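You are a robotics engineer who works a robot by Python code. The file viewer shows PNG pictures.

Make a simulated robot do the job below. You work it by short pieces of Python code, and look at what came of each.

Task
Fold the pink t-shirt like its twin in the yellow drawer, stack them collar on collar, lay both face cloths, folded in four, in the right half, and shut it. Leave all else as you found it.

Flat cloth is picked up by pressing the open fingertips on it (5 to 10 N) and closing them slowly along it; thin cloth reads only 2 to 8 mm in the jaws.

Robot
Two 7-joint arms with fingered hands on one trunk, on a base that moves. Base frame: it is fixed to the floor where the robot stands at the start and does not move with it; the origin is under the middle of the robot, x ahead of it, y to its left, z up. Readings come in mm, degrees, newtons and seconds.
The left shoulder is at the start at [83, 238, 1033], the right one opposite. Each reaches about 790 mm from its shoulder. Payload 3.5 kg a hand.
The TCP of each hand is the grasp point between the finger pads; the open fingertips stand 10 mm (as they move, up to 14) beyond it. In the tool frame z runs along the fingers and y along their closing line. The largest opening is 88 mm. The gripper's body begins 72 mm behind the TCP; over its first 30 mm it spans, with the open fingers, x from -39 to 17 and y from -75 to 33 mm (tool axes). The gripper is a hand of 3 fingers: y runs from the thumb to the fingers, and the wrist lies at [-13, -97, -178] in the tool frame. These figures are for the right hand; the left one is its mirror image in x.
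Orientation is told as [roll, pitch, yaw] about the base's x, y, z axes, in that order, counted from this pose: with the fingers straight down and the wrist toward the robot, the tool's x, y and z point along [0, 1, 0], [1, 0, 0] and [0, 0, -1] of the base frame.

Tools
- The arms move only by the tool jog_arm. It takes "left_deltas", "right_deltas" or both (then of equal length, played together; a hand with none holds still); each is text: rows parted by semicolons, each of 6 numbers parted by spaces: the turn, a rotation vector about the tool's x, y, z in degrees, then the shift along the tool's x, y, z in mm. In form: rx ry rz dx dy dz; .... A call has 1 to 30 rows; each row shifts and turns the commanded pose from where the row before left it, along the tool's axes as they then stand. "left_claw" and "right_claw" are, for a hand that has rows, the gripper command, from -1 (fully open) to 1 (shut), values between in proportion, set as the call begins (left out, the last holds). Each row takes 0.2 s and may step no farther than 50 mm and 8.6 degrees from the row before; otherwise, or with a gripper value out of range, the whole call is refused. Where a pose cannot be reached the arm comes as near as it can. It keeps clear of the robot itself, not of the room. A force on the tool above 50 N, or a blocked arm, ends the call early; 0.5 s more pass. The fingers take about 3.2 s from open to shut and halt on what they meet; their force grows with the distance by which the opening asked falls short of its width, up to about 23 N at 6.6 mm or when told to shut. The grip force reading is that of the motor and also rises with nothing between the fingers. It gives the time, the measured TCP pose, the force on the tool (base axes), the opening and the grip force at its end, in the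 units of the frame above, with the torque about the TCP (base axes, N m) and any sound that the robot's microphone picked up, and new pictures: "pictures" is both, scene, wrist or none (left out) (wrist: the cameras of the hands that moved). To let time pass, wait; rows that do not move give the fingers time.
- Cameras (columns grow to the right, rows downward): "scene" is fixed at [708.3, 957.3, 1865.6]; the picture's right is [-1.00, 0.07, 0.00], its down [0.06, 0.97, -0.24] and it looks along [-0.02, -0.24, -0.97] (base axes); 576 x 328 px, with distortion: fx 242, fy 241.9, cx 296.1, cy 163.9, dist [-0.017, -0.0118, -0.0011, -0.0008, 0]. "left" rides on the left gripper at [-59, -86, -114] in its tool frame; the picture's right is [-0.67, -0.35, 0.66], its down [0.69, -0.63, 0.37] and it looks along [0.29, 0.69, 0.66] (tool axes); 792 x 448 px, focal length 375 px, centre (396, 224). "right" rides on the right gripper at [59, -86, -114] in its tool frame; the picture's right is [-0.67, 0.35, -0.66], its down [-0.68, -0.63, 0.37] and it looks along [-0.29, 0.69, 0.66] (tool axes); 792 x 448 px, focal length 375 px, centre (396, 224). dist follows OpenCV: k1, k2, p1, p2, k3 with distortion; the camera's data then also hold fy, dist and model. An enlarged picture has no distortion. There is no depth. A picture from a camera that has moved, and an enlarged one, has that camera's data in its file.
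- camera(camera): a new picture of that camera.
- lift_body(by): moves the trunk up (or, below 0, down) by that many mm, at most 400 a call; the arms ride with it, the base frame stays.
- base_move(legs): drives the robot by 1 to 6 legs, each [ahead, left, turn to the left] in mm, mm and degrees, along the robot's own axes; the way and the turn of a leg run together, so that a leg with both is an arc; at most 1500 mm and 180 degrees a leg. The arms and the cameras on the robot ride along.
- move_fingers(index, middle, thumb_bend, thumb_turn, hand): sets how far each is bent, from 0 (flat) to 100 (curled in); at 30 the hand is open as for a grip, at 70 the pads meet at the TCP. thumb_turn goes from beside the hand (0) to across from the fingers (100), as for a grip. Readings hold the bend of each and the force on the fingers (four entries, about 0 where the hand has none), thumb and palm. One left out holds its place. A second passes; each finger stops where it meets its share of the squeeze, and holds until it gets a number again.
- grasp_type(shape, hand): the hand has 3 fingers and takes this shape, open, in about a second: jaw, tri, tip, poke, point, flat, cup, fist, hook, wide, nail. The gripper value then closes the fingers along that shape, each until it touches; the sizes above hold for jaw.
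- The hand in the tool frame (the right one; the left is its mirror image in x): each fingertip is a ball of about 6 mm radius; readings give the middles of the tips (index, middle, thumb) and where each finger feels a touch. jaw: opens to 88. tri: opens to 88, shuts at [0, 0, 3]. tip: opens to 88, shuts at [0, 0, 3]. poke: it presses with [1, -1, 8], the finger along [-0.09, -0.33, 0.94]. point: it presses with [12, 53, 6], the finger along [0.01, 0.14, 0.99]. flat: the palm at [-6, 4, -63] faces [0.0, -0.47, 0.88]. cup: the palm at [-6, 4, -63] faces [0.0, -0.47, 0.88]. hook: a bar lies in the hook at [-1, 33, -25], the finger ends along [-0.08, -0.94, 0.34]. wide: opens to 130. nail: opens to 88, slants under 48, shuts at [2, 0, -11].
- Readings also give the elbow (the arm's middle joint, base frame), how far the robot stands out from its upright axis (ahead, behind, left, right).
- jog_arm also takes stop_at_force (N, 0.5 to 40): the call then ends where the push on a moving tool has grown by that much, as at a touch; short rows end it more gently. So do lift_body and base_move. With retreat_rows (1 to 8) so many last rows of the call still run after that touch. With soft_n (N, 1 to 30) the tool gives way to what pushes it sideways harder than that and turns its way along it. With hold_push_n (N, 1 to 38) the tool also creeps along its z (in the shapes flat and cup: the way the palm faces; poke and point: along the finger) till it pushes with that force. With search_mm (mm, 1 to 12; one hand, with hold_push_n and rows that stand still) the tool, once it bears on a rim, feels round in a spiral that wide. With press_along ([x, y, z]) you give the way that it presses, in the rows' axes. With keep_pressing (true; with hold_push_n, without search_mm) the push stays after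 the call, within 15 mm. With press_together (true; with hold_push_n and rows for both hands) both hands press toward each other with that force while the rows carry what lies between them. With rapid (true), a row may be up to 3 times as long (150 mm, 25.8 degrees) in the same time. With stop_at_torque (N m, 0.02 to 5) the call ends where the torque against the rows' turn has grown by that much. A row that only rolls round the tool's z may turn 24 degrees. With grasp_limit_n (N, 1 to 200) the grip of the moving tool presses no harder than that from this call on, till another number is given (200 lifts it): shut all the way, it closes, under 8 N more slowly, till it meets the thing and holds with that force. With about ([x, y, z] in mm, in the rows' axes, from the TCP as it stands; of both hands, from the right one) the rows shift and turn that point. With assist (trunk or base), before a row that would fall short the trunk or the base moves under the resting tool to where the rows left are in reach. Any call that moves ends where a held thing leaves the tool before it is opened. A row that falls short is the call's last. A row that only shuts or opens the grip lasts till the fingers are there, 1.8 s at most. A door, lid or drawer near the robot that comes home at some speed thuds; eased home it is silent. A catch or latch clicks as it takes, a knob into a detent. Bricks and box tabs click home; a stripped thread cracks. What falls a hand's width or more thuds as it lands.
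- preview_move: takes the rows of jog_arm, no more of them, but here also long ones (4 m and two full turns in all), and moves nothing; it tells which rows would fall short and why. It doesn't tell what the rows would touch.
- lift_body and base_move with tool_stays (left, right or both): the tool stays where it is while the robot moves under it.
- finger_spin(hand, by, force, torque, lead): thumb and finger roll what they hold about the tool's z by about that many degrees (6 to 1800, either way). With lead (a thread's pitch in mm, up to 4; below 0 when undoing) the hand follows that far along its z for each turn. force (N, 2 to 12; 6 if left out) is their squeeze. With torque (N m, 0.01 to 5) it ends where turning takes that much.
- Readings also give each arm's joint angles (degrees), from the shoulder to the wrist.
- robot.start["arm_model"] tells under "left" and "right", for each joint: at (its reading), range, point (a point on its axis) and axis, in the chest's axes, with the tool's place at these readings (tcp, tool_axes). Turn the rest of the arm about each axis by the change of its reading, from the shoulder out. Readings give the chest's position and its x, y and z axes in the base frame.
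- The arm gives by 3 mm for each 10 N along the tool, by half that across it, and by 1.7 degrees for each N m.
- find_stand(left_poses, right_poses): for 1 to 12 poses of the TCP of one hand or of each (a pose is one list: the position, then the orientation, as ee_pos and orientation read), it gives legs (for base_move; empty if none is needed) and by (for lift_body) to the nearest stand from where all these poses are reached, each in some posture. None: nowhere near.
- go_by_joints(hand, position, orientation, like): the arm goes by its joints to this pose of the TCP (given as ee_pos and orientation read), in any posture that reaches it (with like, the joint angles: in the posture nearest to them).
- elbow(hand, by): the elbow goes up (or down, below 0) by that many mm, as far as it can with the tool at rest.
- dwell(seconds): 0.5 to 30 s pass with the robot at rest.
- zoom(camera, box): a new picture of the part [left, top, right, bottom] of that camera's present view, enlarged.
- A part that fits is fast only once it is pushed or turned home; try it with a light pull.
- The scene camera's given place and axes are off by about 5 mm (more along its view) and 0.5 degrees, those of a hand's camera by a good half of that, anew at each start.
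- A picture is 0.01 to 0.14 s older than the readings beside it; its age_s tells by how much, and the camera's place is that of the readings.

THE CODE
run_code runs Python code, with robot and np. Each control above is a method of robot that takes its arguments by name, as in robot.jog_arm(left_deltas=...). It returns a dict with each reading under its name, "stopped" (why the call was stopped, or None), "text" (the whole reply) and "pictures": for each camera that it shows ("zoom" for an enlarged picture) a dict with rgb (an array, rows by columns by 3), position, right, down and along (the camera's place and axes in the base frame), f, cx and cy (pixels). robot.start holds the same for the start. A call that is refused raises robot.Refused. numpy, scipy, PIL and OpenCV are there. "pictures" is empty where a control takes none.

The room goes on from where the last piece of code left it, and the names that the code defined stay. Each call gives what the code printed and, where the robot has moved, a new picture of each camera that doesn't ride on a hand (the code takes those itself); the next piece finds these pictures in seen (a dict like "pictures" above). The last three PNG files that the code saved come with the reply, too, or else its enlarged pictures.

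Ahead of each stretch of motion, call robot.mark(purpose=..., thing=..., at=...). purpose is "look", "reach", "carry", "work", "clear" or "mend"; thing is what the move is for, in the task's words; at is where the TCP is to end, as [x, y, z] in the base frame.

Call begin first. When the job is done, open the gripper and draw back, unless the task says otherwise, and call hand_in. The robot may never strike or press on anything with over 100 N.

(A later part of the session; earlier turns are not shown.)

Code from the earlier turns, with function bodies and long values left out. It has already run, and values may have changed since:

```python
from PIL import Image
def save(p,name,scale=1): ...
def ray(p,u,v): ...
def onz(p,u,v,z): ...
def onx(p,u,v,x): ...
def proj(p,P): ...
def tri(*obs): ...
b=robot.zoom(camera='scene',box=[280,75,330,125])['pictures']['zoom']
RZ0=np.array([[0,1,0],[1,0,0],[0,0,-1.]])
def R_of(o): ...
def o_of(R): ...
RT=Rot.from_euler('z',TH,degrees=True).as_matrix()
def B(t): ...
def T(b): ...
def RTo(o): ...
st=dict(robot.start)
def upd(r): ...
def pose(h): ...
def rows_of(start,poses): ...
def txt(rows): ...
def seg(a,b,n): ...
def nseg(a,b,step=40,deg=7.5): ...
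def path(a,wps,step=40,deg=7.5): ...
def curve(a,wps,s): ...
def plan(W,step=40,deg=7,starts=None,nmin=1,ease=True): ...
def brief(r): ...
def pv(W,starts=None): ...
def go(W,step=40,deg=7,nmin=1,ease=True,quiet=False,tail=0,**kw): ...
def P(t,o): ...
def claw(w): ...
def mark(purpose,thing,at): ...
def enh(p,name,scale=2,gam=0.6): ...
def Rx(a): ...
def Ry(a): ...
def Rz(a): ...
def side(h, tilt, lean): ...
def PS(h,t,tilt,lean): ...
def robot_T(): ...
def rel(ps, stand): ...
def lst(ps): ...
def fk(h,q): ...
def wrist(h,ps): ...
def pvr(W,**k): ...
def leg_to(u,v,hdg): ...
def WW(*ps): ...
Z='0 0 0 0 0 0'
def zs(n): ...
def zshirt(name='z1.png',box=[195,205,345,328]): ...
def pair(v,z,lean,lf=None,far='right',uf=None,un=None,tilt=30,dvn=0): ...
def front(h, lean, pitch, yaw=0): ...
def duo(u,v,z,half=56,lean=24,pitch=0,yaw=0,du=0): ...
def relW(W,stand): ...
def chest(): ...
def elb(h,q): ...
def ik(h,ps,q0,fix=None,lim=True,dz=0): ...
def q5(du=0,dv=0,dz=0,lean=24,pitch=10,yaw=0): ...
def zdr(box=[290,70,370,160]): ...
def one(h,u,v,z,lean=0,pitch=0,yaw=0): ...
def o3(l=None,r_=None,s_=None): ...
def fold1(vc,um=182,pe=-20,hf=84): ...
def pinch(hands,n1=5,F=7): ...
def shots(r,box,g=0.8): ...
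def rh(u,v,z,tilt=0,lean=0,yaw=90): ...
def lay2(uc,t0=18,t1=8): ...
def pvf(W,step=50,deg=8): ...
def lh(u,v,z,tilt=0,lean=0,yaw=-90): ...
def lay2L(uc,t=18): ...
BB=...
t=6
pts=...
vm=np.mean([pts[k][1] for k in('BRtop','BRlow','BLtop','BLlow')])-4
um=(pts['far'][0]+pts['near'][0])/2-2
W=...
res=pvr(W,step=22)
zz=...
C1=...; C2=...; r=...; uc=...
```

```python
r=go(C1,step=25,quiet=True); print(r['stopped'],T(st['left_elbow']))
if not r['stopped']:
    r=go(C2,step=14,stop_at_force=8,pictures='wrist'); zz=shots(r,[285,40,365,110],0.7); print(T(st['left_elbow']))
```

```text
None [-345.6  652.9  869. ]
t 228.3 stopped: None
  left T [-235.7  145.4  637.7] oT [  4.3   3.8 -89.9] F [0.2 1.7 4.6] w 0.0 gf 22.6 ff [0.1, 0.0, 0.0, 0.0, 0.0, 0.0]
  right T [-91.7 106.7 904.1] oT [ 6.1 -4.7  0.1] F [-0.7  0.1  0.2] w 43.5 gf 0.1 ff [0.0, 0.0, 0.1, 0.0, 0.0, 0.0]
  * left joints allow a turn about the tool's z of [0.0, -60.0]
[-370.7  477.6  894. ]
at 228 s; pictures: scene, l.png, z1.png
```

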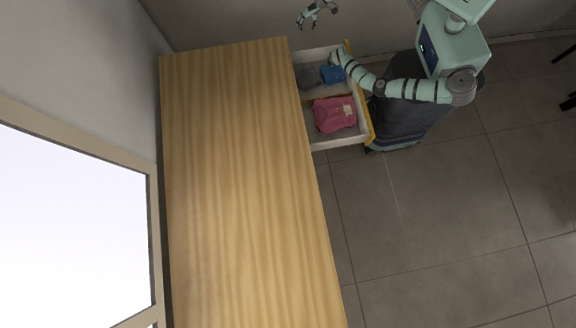

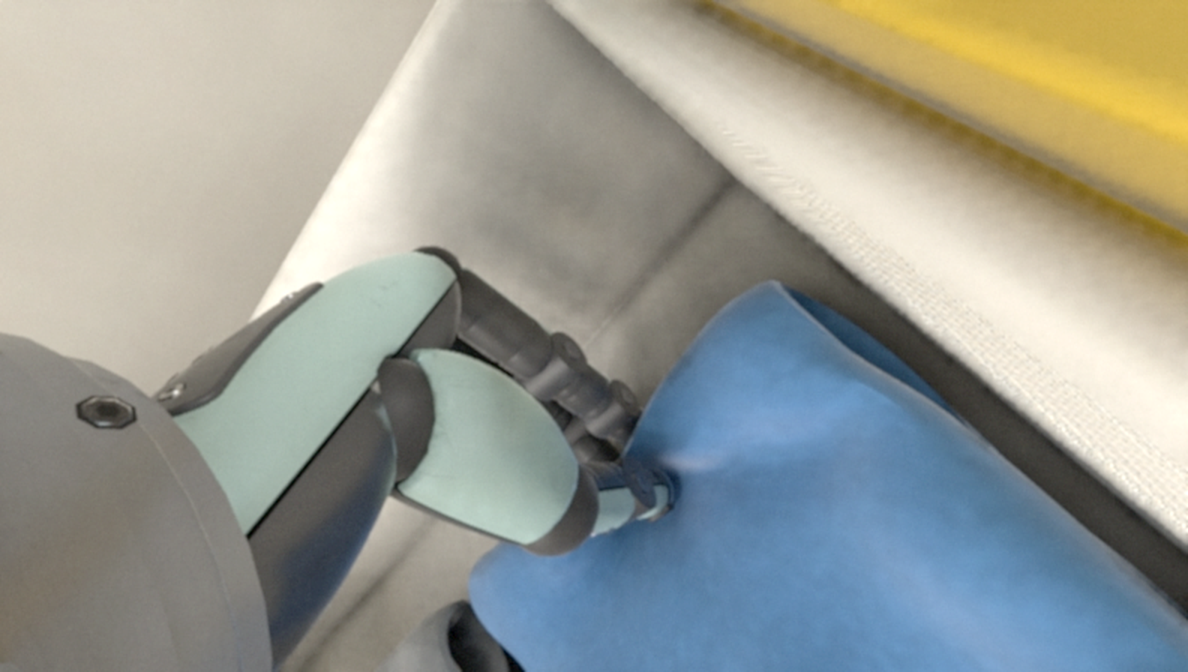

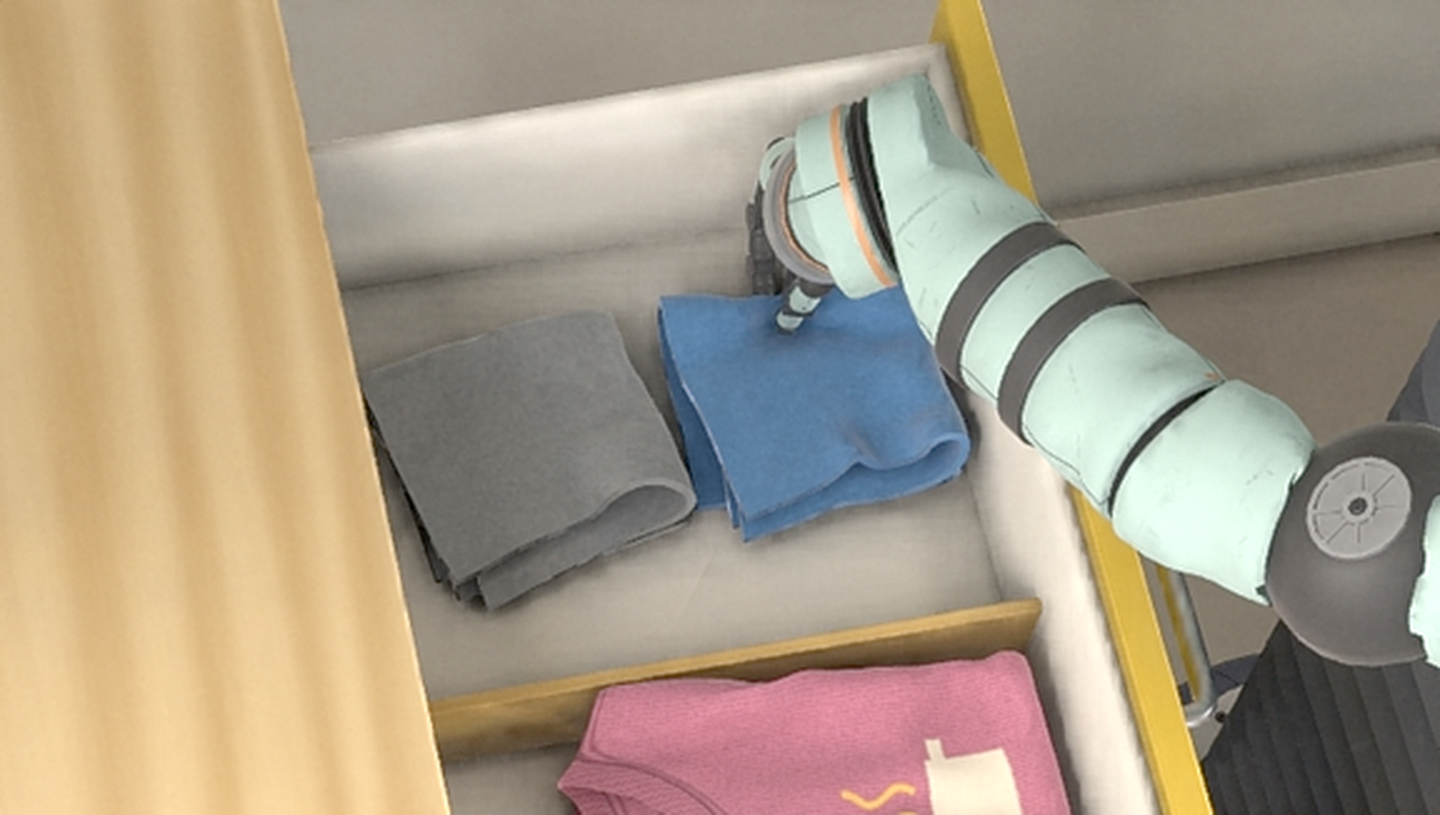

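```python
def lp(u,v,z,pitch,yaw): return (B([u,v,z]),RT@Rz(yaw)@Ry(pitch)@RZ0)
for vp,yw,pt in[(590,-35,-42),(620,-35,-45),(560,-45,-42),(630,-25,-48)]:
    OUT=[lh(uc,148,690,4,4),lh(uc,200,785,4,0),lp(-290,430,800,-18,-62),lp(-372,vp,762,pt,yw),lp(-372,vp,697,pt,yw)]
    PUSH=[lp(-200,vp,695,-48,yw/2),lp(-5,vp,693,-55,0)]
    print(vp,yw,pt,pvf({'left':OUT+PUSH},step=40))
```

```text
590 -35 -42 ([2, 5, 11, 16, 18, 23, 28], ['left hand would fall short: row 13, 14, 15, 16 (row 13: joint 4 at its end (1 is at the shoulder); short by 9.0 mm and 2.0 degrees; another posture of the arm reaches the last pose; with assist the robot looks for a place from whi'])
620 -35 -45 ([2, 5, 11, 17, 19, 24, 29], ['left hand would fall short: row 14, 15 (row 14: joint 4 at its end (1 is at the shoulder); short by 29.0 mm and 5.0 degrees; another posture of the arm reaches the last pose; with assist the robot looks for a place from which the '])
560 -45 -42 ([2, 5, 11, 15, 17, 22, 27], ['every row is in reach'])
630 -25 -48 ([2, 5, 11, 17, 19, 24, 29], ['left hand would fall short: row 13, 14, 15, 16, 17 (row 13: joint 4 at its end (1 is at the shoulder); short by 11.0 mm and 2.0 degrees; another posture of the arm reaches the last pose; with assist the robot looks for a place fro'])
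at 228 s; pictures: scene
```

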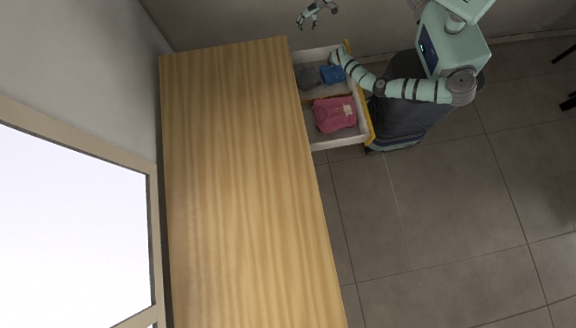

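```python
vp,yw,pt=560,-45,-42
OUT=[lh(uc,148,690,4,4),lh(uc,200,785,4,0),lp(-290,430,800,-18,-62),lp(-376,vp,762,pt,yw),lp(-376,vp,697,pt,yw)]
res=pvr({'left':OUT},step=35);print(res)
if res.startswith('every'):
    mark('clear','blue face cloth',B([uc,200,785]))
    r=upd(robot.jog_arm(left_deltas=Z,left_claw=claw(24)))
    r=go({'left':OUT[:2]},step=30,quiet=True); print(r['stopped'])
    res=pvr({'left':OUT[2:]},step=35);print(res)
    if res.startswith('every') and not r['stopped']:
        mark('reach','yellow drawer',B([-376,vp,697]))
        r=go({'left':OUT[2:]},step=35,left_claw=0.9,pictures='wrist')
    zz=shots(r,[285,45,375,150],0.7)
    z_=robot.zoom(camera='scene',box=[290,55,355,100])['pictures']['zoom'];enh(z_,'r.png',2.5,0.7)
```

```text
left hand would fall short: row 14, 15, 16 (row 14: joint 4 at its end (1 is at the shoulder); short by 18.0 mm and 3.0 degrees; another posture of the arm reaches the last pose; with assist the robot looks for a place from which the rows are in reach)
at 228 s; pictures: scene
```

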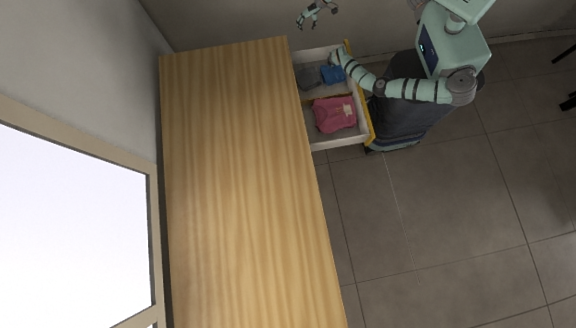

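```python
ok=None
for vp,yw,pt,z3,z4 in[(545,-50,-44,780,752),(520,-55,-44,775,752),(530,-50,-48,775,750),(500,-60,-45,775,750)]:
    OUT=[lh(uc,148,690,4,4),lh(uc,200,775,4,0),lp(-280,400,z3,-25,-65),lp(-372,vp,z4,pt,yw),lp(-374,vp,697,pt,yw)]
    PUSH=[lp(-200,vp,695,-50,yw/2),lp(-5,vp,693,-55,0)]
    res=pvr({'left':OUT},step=35); res2=pvf({'left':OUT+PUSH},step=40)[1][0]; print(vp,res[:120],'|',res2[:120])
    if res.startswith('every') and res2.startswith('every'): ok=True;break
if ok:
    mark('clear','blue face cloth',B([uc,200,775]))
    r=upd(robot.jog_arm(left_deltas=Z,left_claw=claw(24)))
    r=go({'left':OUT[:2]},step=30,quiet=True); print(r['stopped'])
    res=pvr({'left':OUT[2:]},step=35);print(res)
    if res.startswith('every') and not r['stopped']:
        mark('reach','yellow drawer',B([-374,vp,697]))
        r=go({'left':OUT[2:]},step=35,left_claw=0.9,pictures='wrist')
    zz=shots(r,[285,45,375,150],0.7)
    z_=robot.zoom(camera='scene',box=[290,55,355,100])['pictures']['zoom'];enh(z_,'r.png',2.5,0.7)
```

```text
545 every row is in reach | every row is in reach
None
every row is in reach
t 235.8 stopped: None
  left T [-371.7  543.9  694.7] oT [ -0.3 -44.  -50.1] F [1.8 1.  0.2] w 4.8 gf 0.0 ff [0.0, 0.0, 0.1, 0.0, 0.0, 0.0]
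  right T [-91.6 107.4 904.4] oT [ 6.  -4.7  0.1] F [-0.4  0.2 -1.7] w 43.5 gf 0.0 ff [0.0, 0.0, 0.0, 0.0, 0.0, 0.0]
  * left joints allow a turn about the tool's z of [170.0, -80.0]
at 236 s; pictures: scene, l.png, z1.png, r.png
```

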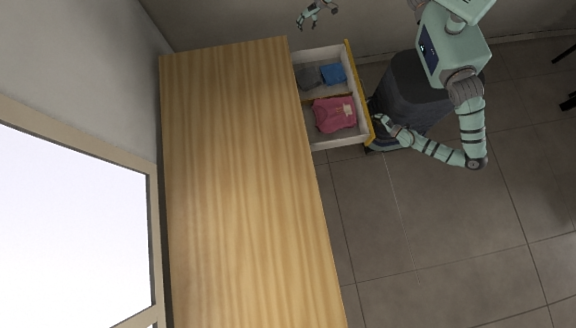

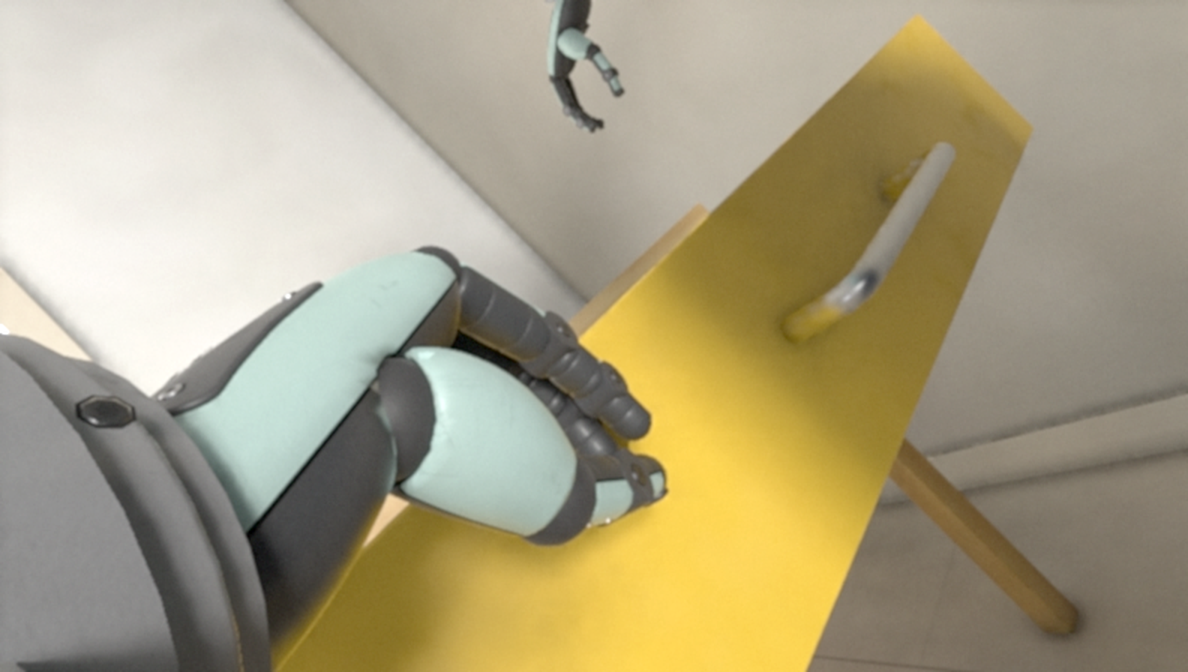

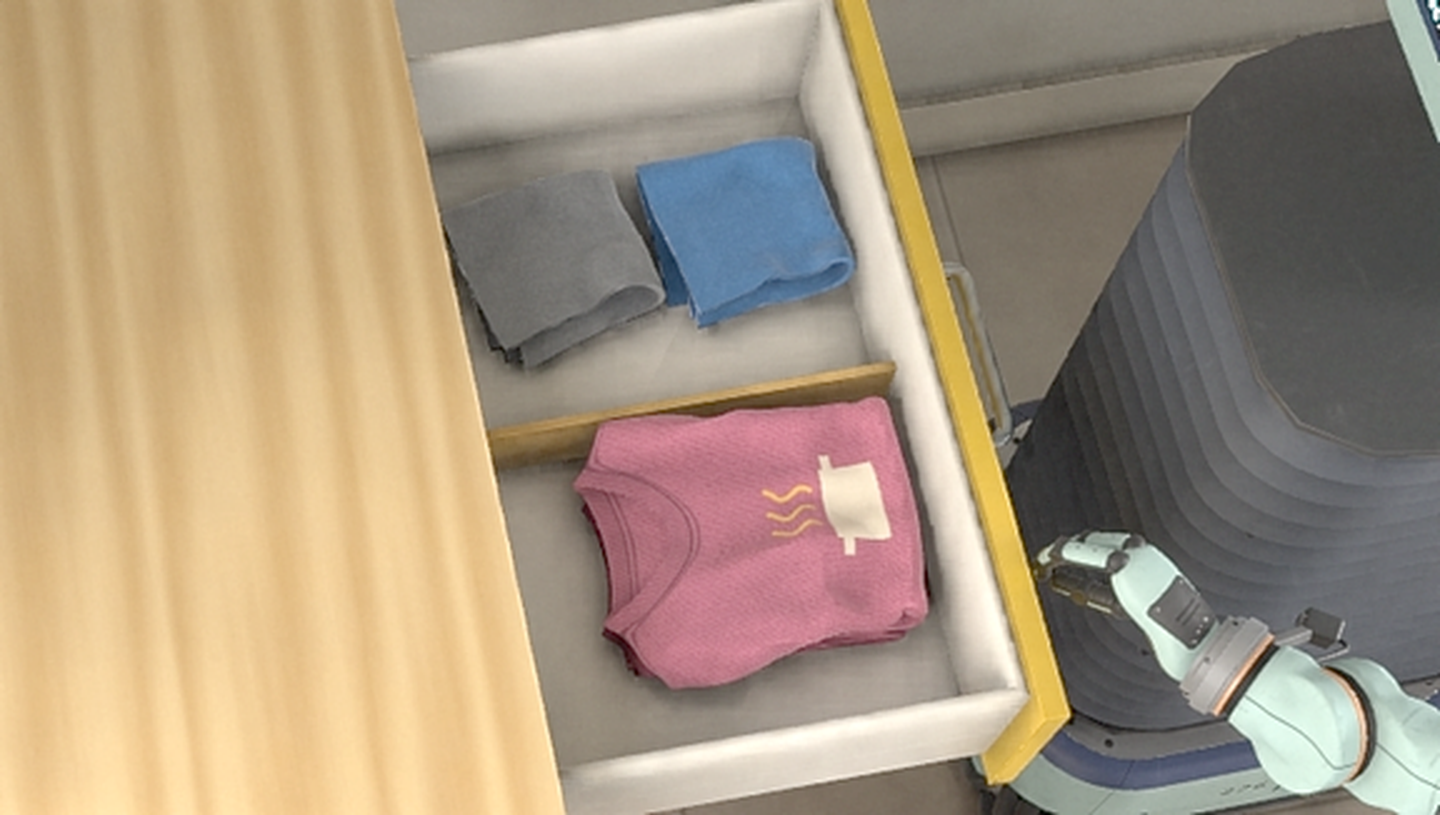

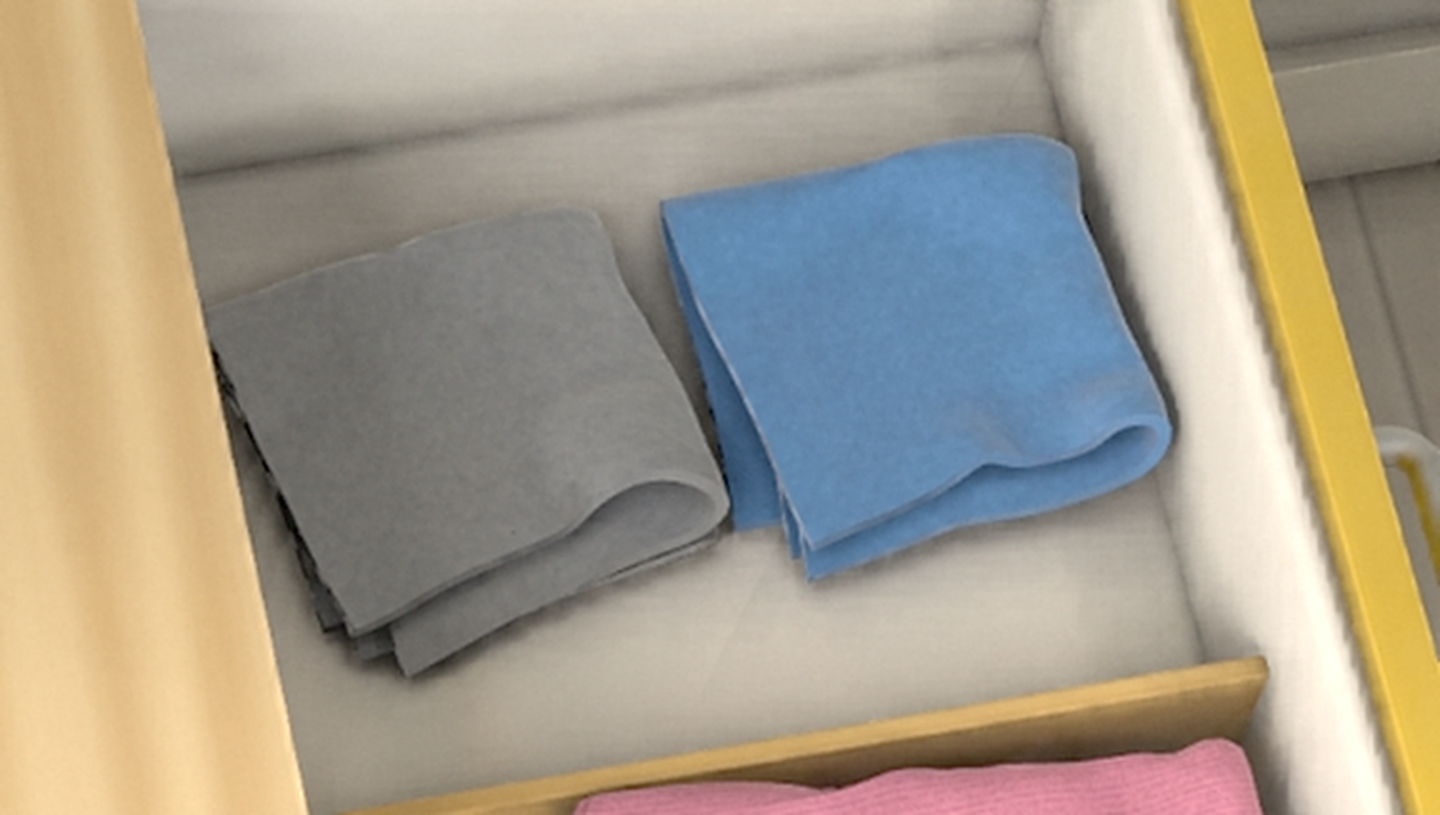

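```python
PUSH=[lp(-355,vp,681,-46,-48),lp(-200,vp,680,-54,-25),lp(-45,vp,679,-62,-4)]
res=pvf({'left':PUSH+[lp(5,vp,679,-62,-4)]},step=20);print(res)
if res[1][0].startswith('every'):
    mark('work','yellow drawer',B([-8,vp,679]))
    r=go({'left':PUSH},step=18,deg=5)
    if not r['stopped']:
        r=go({'left':[lp(6,vp,679,-62,-4)]},step=4,ease=False,stop_at_force=12,pictures='wrist')
    zz=shots(r,[270,30,350,160],0.7); print(r['text'][-400:])
```

```text
([2, 10, 18, 21], ['every row is in reach'])
t 240.3 stopped: None
  left T [-49.7 544.  680.4] oT [  0.3 -62.3  -4. ] F [-16.6  -5.5  -3.8] w 5.4 gf 0.1 ff [1.4, 14.8, 0.0, 0.0, 0.0, 0.1]
  right T [-92.6 106.3 904.9] oT [ 6.1 -4.8  0.2] F [-2.7  0.6 -0.5] w 43.5 gf 0.1 ff [0.0, 0.0, 0.0, 0.1, 0.0, 0.1]
  * left joints allow a turn about the tool's z of [150.0, -10.0]
t 243.3 stopped: stopped in row 12 (left hand): the force on the tool changed by as much as was asked; the commanded pose now lies on the row's line, as far along as the tool got
  left T [-13.5 544.3 679.1] oT [ -0.8 -62.2  -3.1] F [-13.8  -1.3  -2.5] w 3.6 gf 0.1 ff [0.1, 15.4, 0.1, 0.1, 0.0, 0.0]
  right T [-92.4 106.8 905. ] oT [ 6.1 -4.8  0.2] F [-0.2  0.4 -0.4] w 43.5 gf 0.0 ff [0.0, 0.1, 0.1, 0.1, 0.0, 0.0]
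  * left joints allow a turn about the tool's z of [160.0, -20.0]
  * heard thud
120.0, 335.0]
robot x, y, heading: [-60.6, 243.6, 7.2]
stands out: [720.0, 240.0, 300.0, 550.0]
chest position: [-0.4, 248.3, 1032.2]
chest axes: [[0.9483, 0.1241, -0.2922], [-0.1295, 0.9916, 0.0008], [0.2899, 0.0371, 0.9563]]
heard: thud
stopped in row 12 (left hand): the force on the tool changed by as much as was asked; the commanded pose now lies on the row's line, as far along as the tool got
at 243 s; pictures: scene, l.png, z1.png
```

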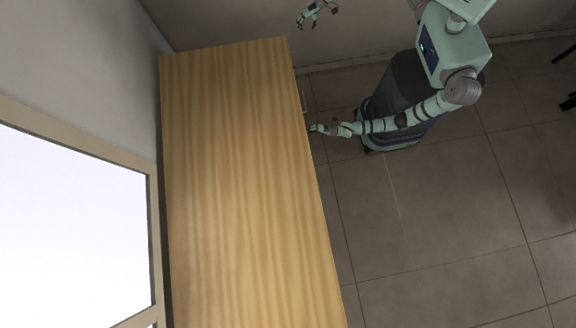

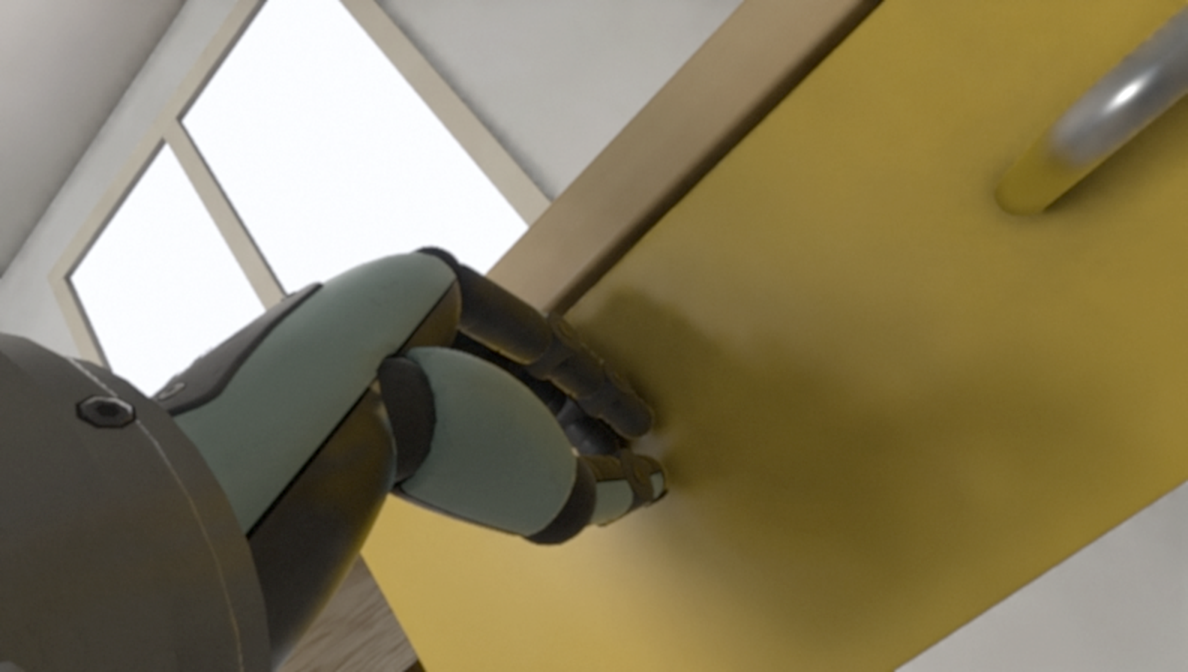

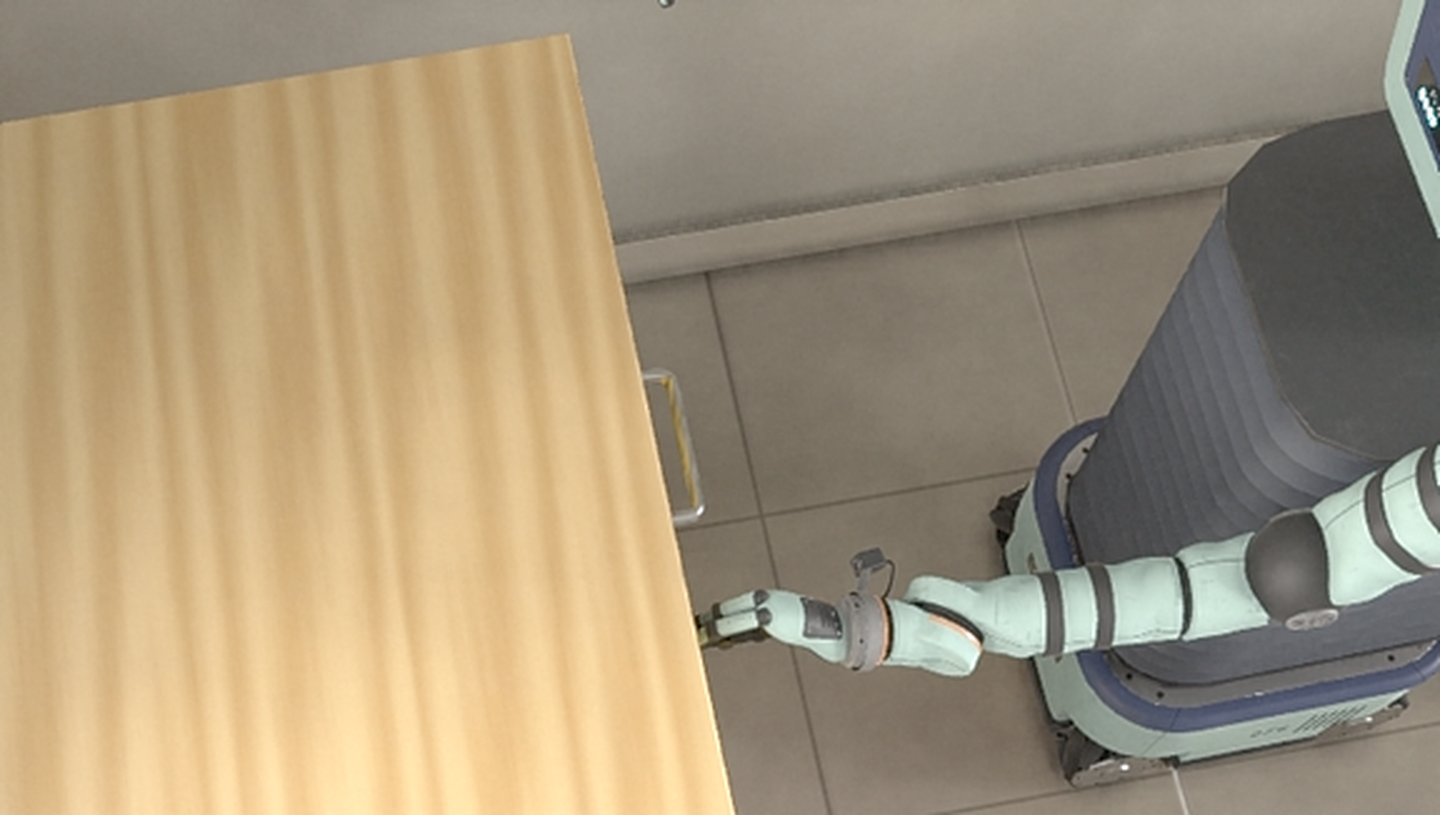

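```python
mark('clear','yellow drawer',B([-170,560,760]))
W={'left':[lp(-60,545,690,-60,-4),lp(-170,560,760,-40,-4)],'right':[one('right',-100,110,904,6,-5),one('right',-130,130,905,6,-5)]}
W={'left':W['left']}
print(pvr(W,step=30))
r=go({'left':W['left'][:1]},step=25,quiet=True,ease=False)
r=go({'left':W['left'][1:]},step=25,left_claw=-1,tail=0,pictures='wrist')
b2=robot.zoom(camera='scene',box=[280,75,330,125])['pictures']['zoom']
Image.fromarray(np.vstack([b['rgb'],b2['rgb']]).astype(np.uint8)).resize((864,978)).save('z1.png')
enh(r['pictures']['left'],'l.png',1.2,0.8)
```

```text
every row is in reach
t 246.7 stopped: None
  left T [-170.2  559.8  760.3] oT [  0.1 -40.   -4.4] F [ 1.7  1.6 -0.1] w 86.4 gf 0.0 ff [0.0, 0.1, 0.0, 0.0, 0.0, 0.1]
  right T [-91.5 106.6 904.2] oT [ 6.1 -4.7  0.1] F [-1.5  1.3  0. ] w 43.5 gf 0.1 ff [0.0, 0.0, 0.0, 0.0, 0.0, 0.0]
  * left joints allow a turn about the tool's z of [360.0, 0.0]
at 247 s; pictures: scene, z1.png, l.png
```

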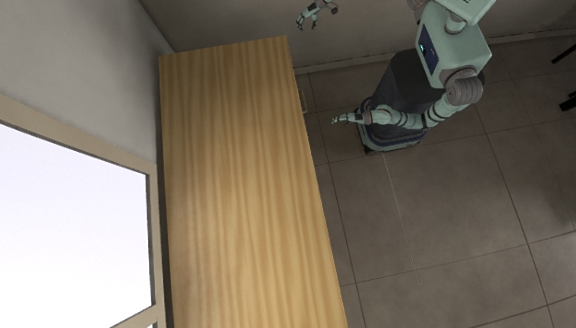

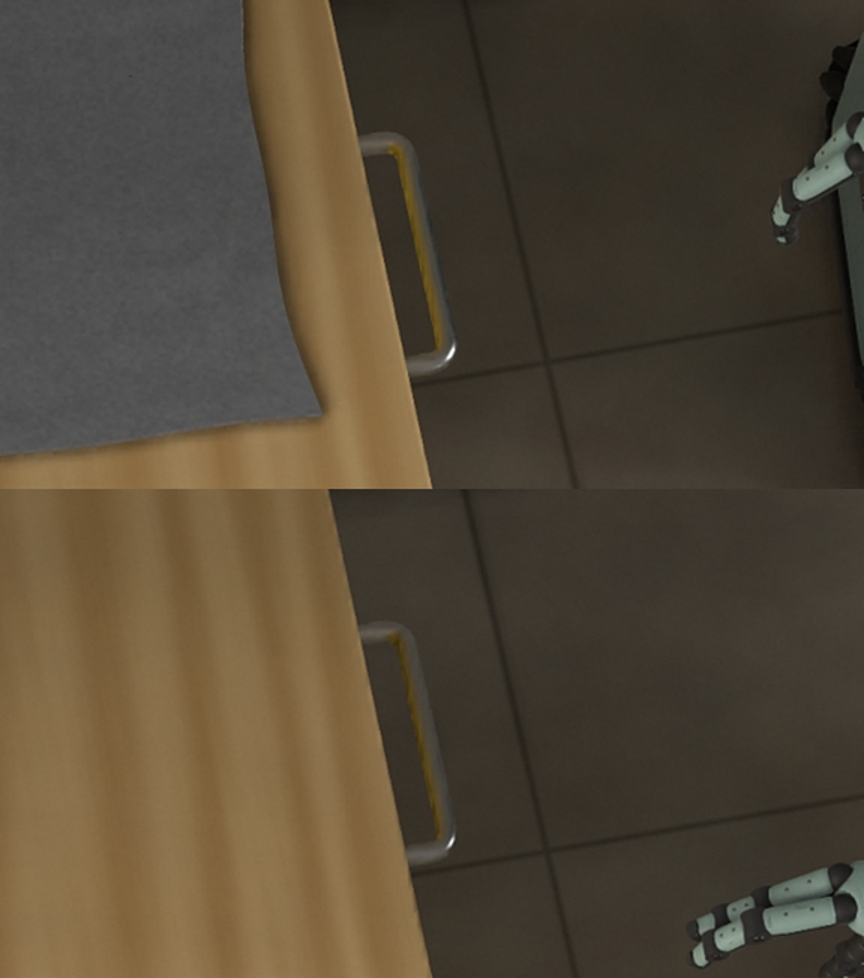

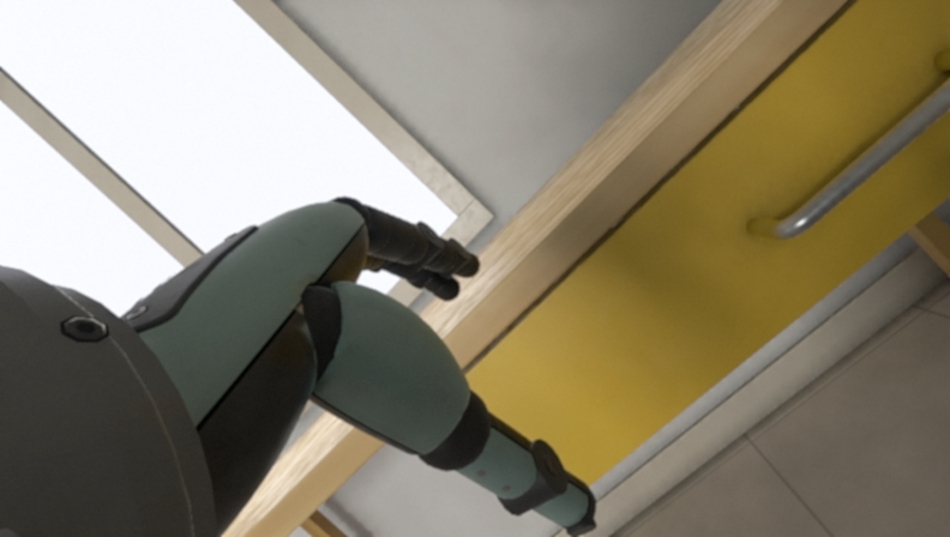

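```python
mark('clear','right hand',pose('right')[0])
r=upd(robot.jog_arm(right_deltas=Z,right_claw=-1)); brief(r)
```

```text
t 248.0 stopped: None
  left T [-170.   559.8  760.2] oT [  0.1 -40.   -4.4] F [1.7 1.6 0. ] w 86.4 gf 0.0 ff [0.1, 0.0, 0.0, 0.0, 0.0, 0.1]
  right T [-91.6 106.6 904.2] oT [ 6.1 -4.7  0.1] F [-1.5  1.3  0. ] w 87.0 gf 0.0 ff [0.0, 0.0, 0.0, 0.1, 0.0, 0.1]
  * right joints allow a turn about the tool's z of [200.0, -20.0]
at 248 s; pictures: scene
```

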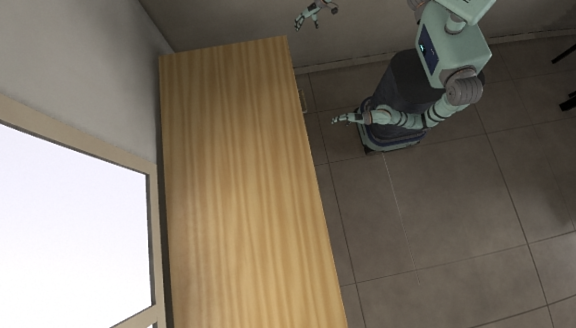

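Request:
hand_in()

```text
Handed in.
```

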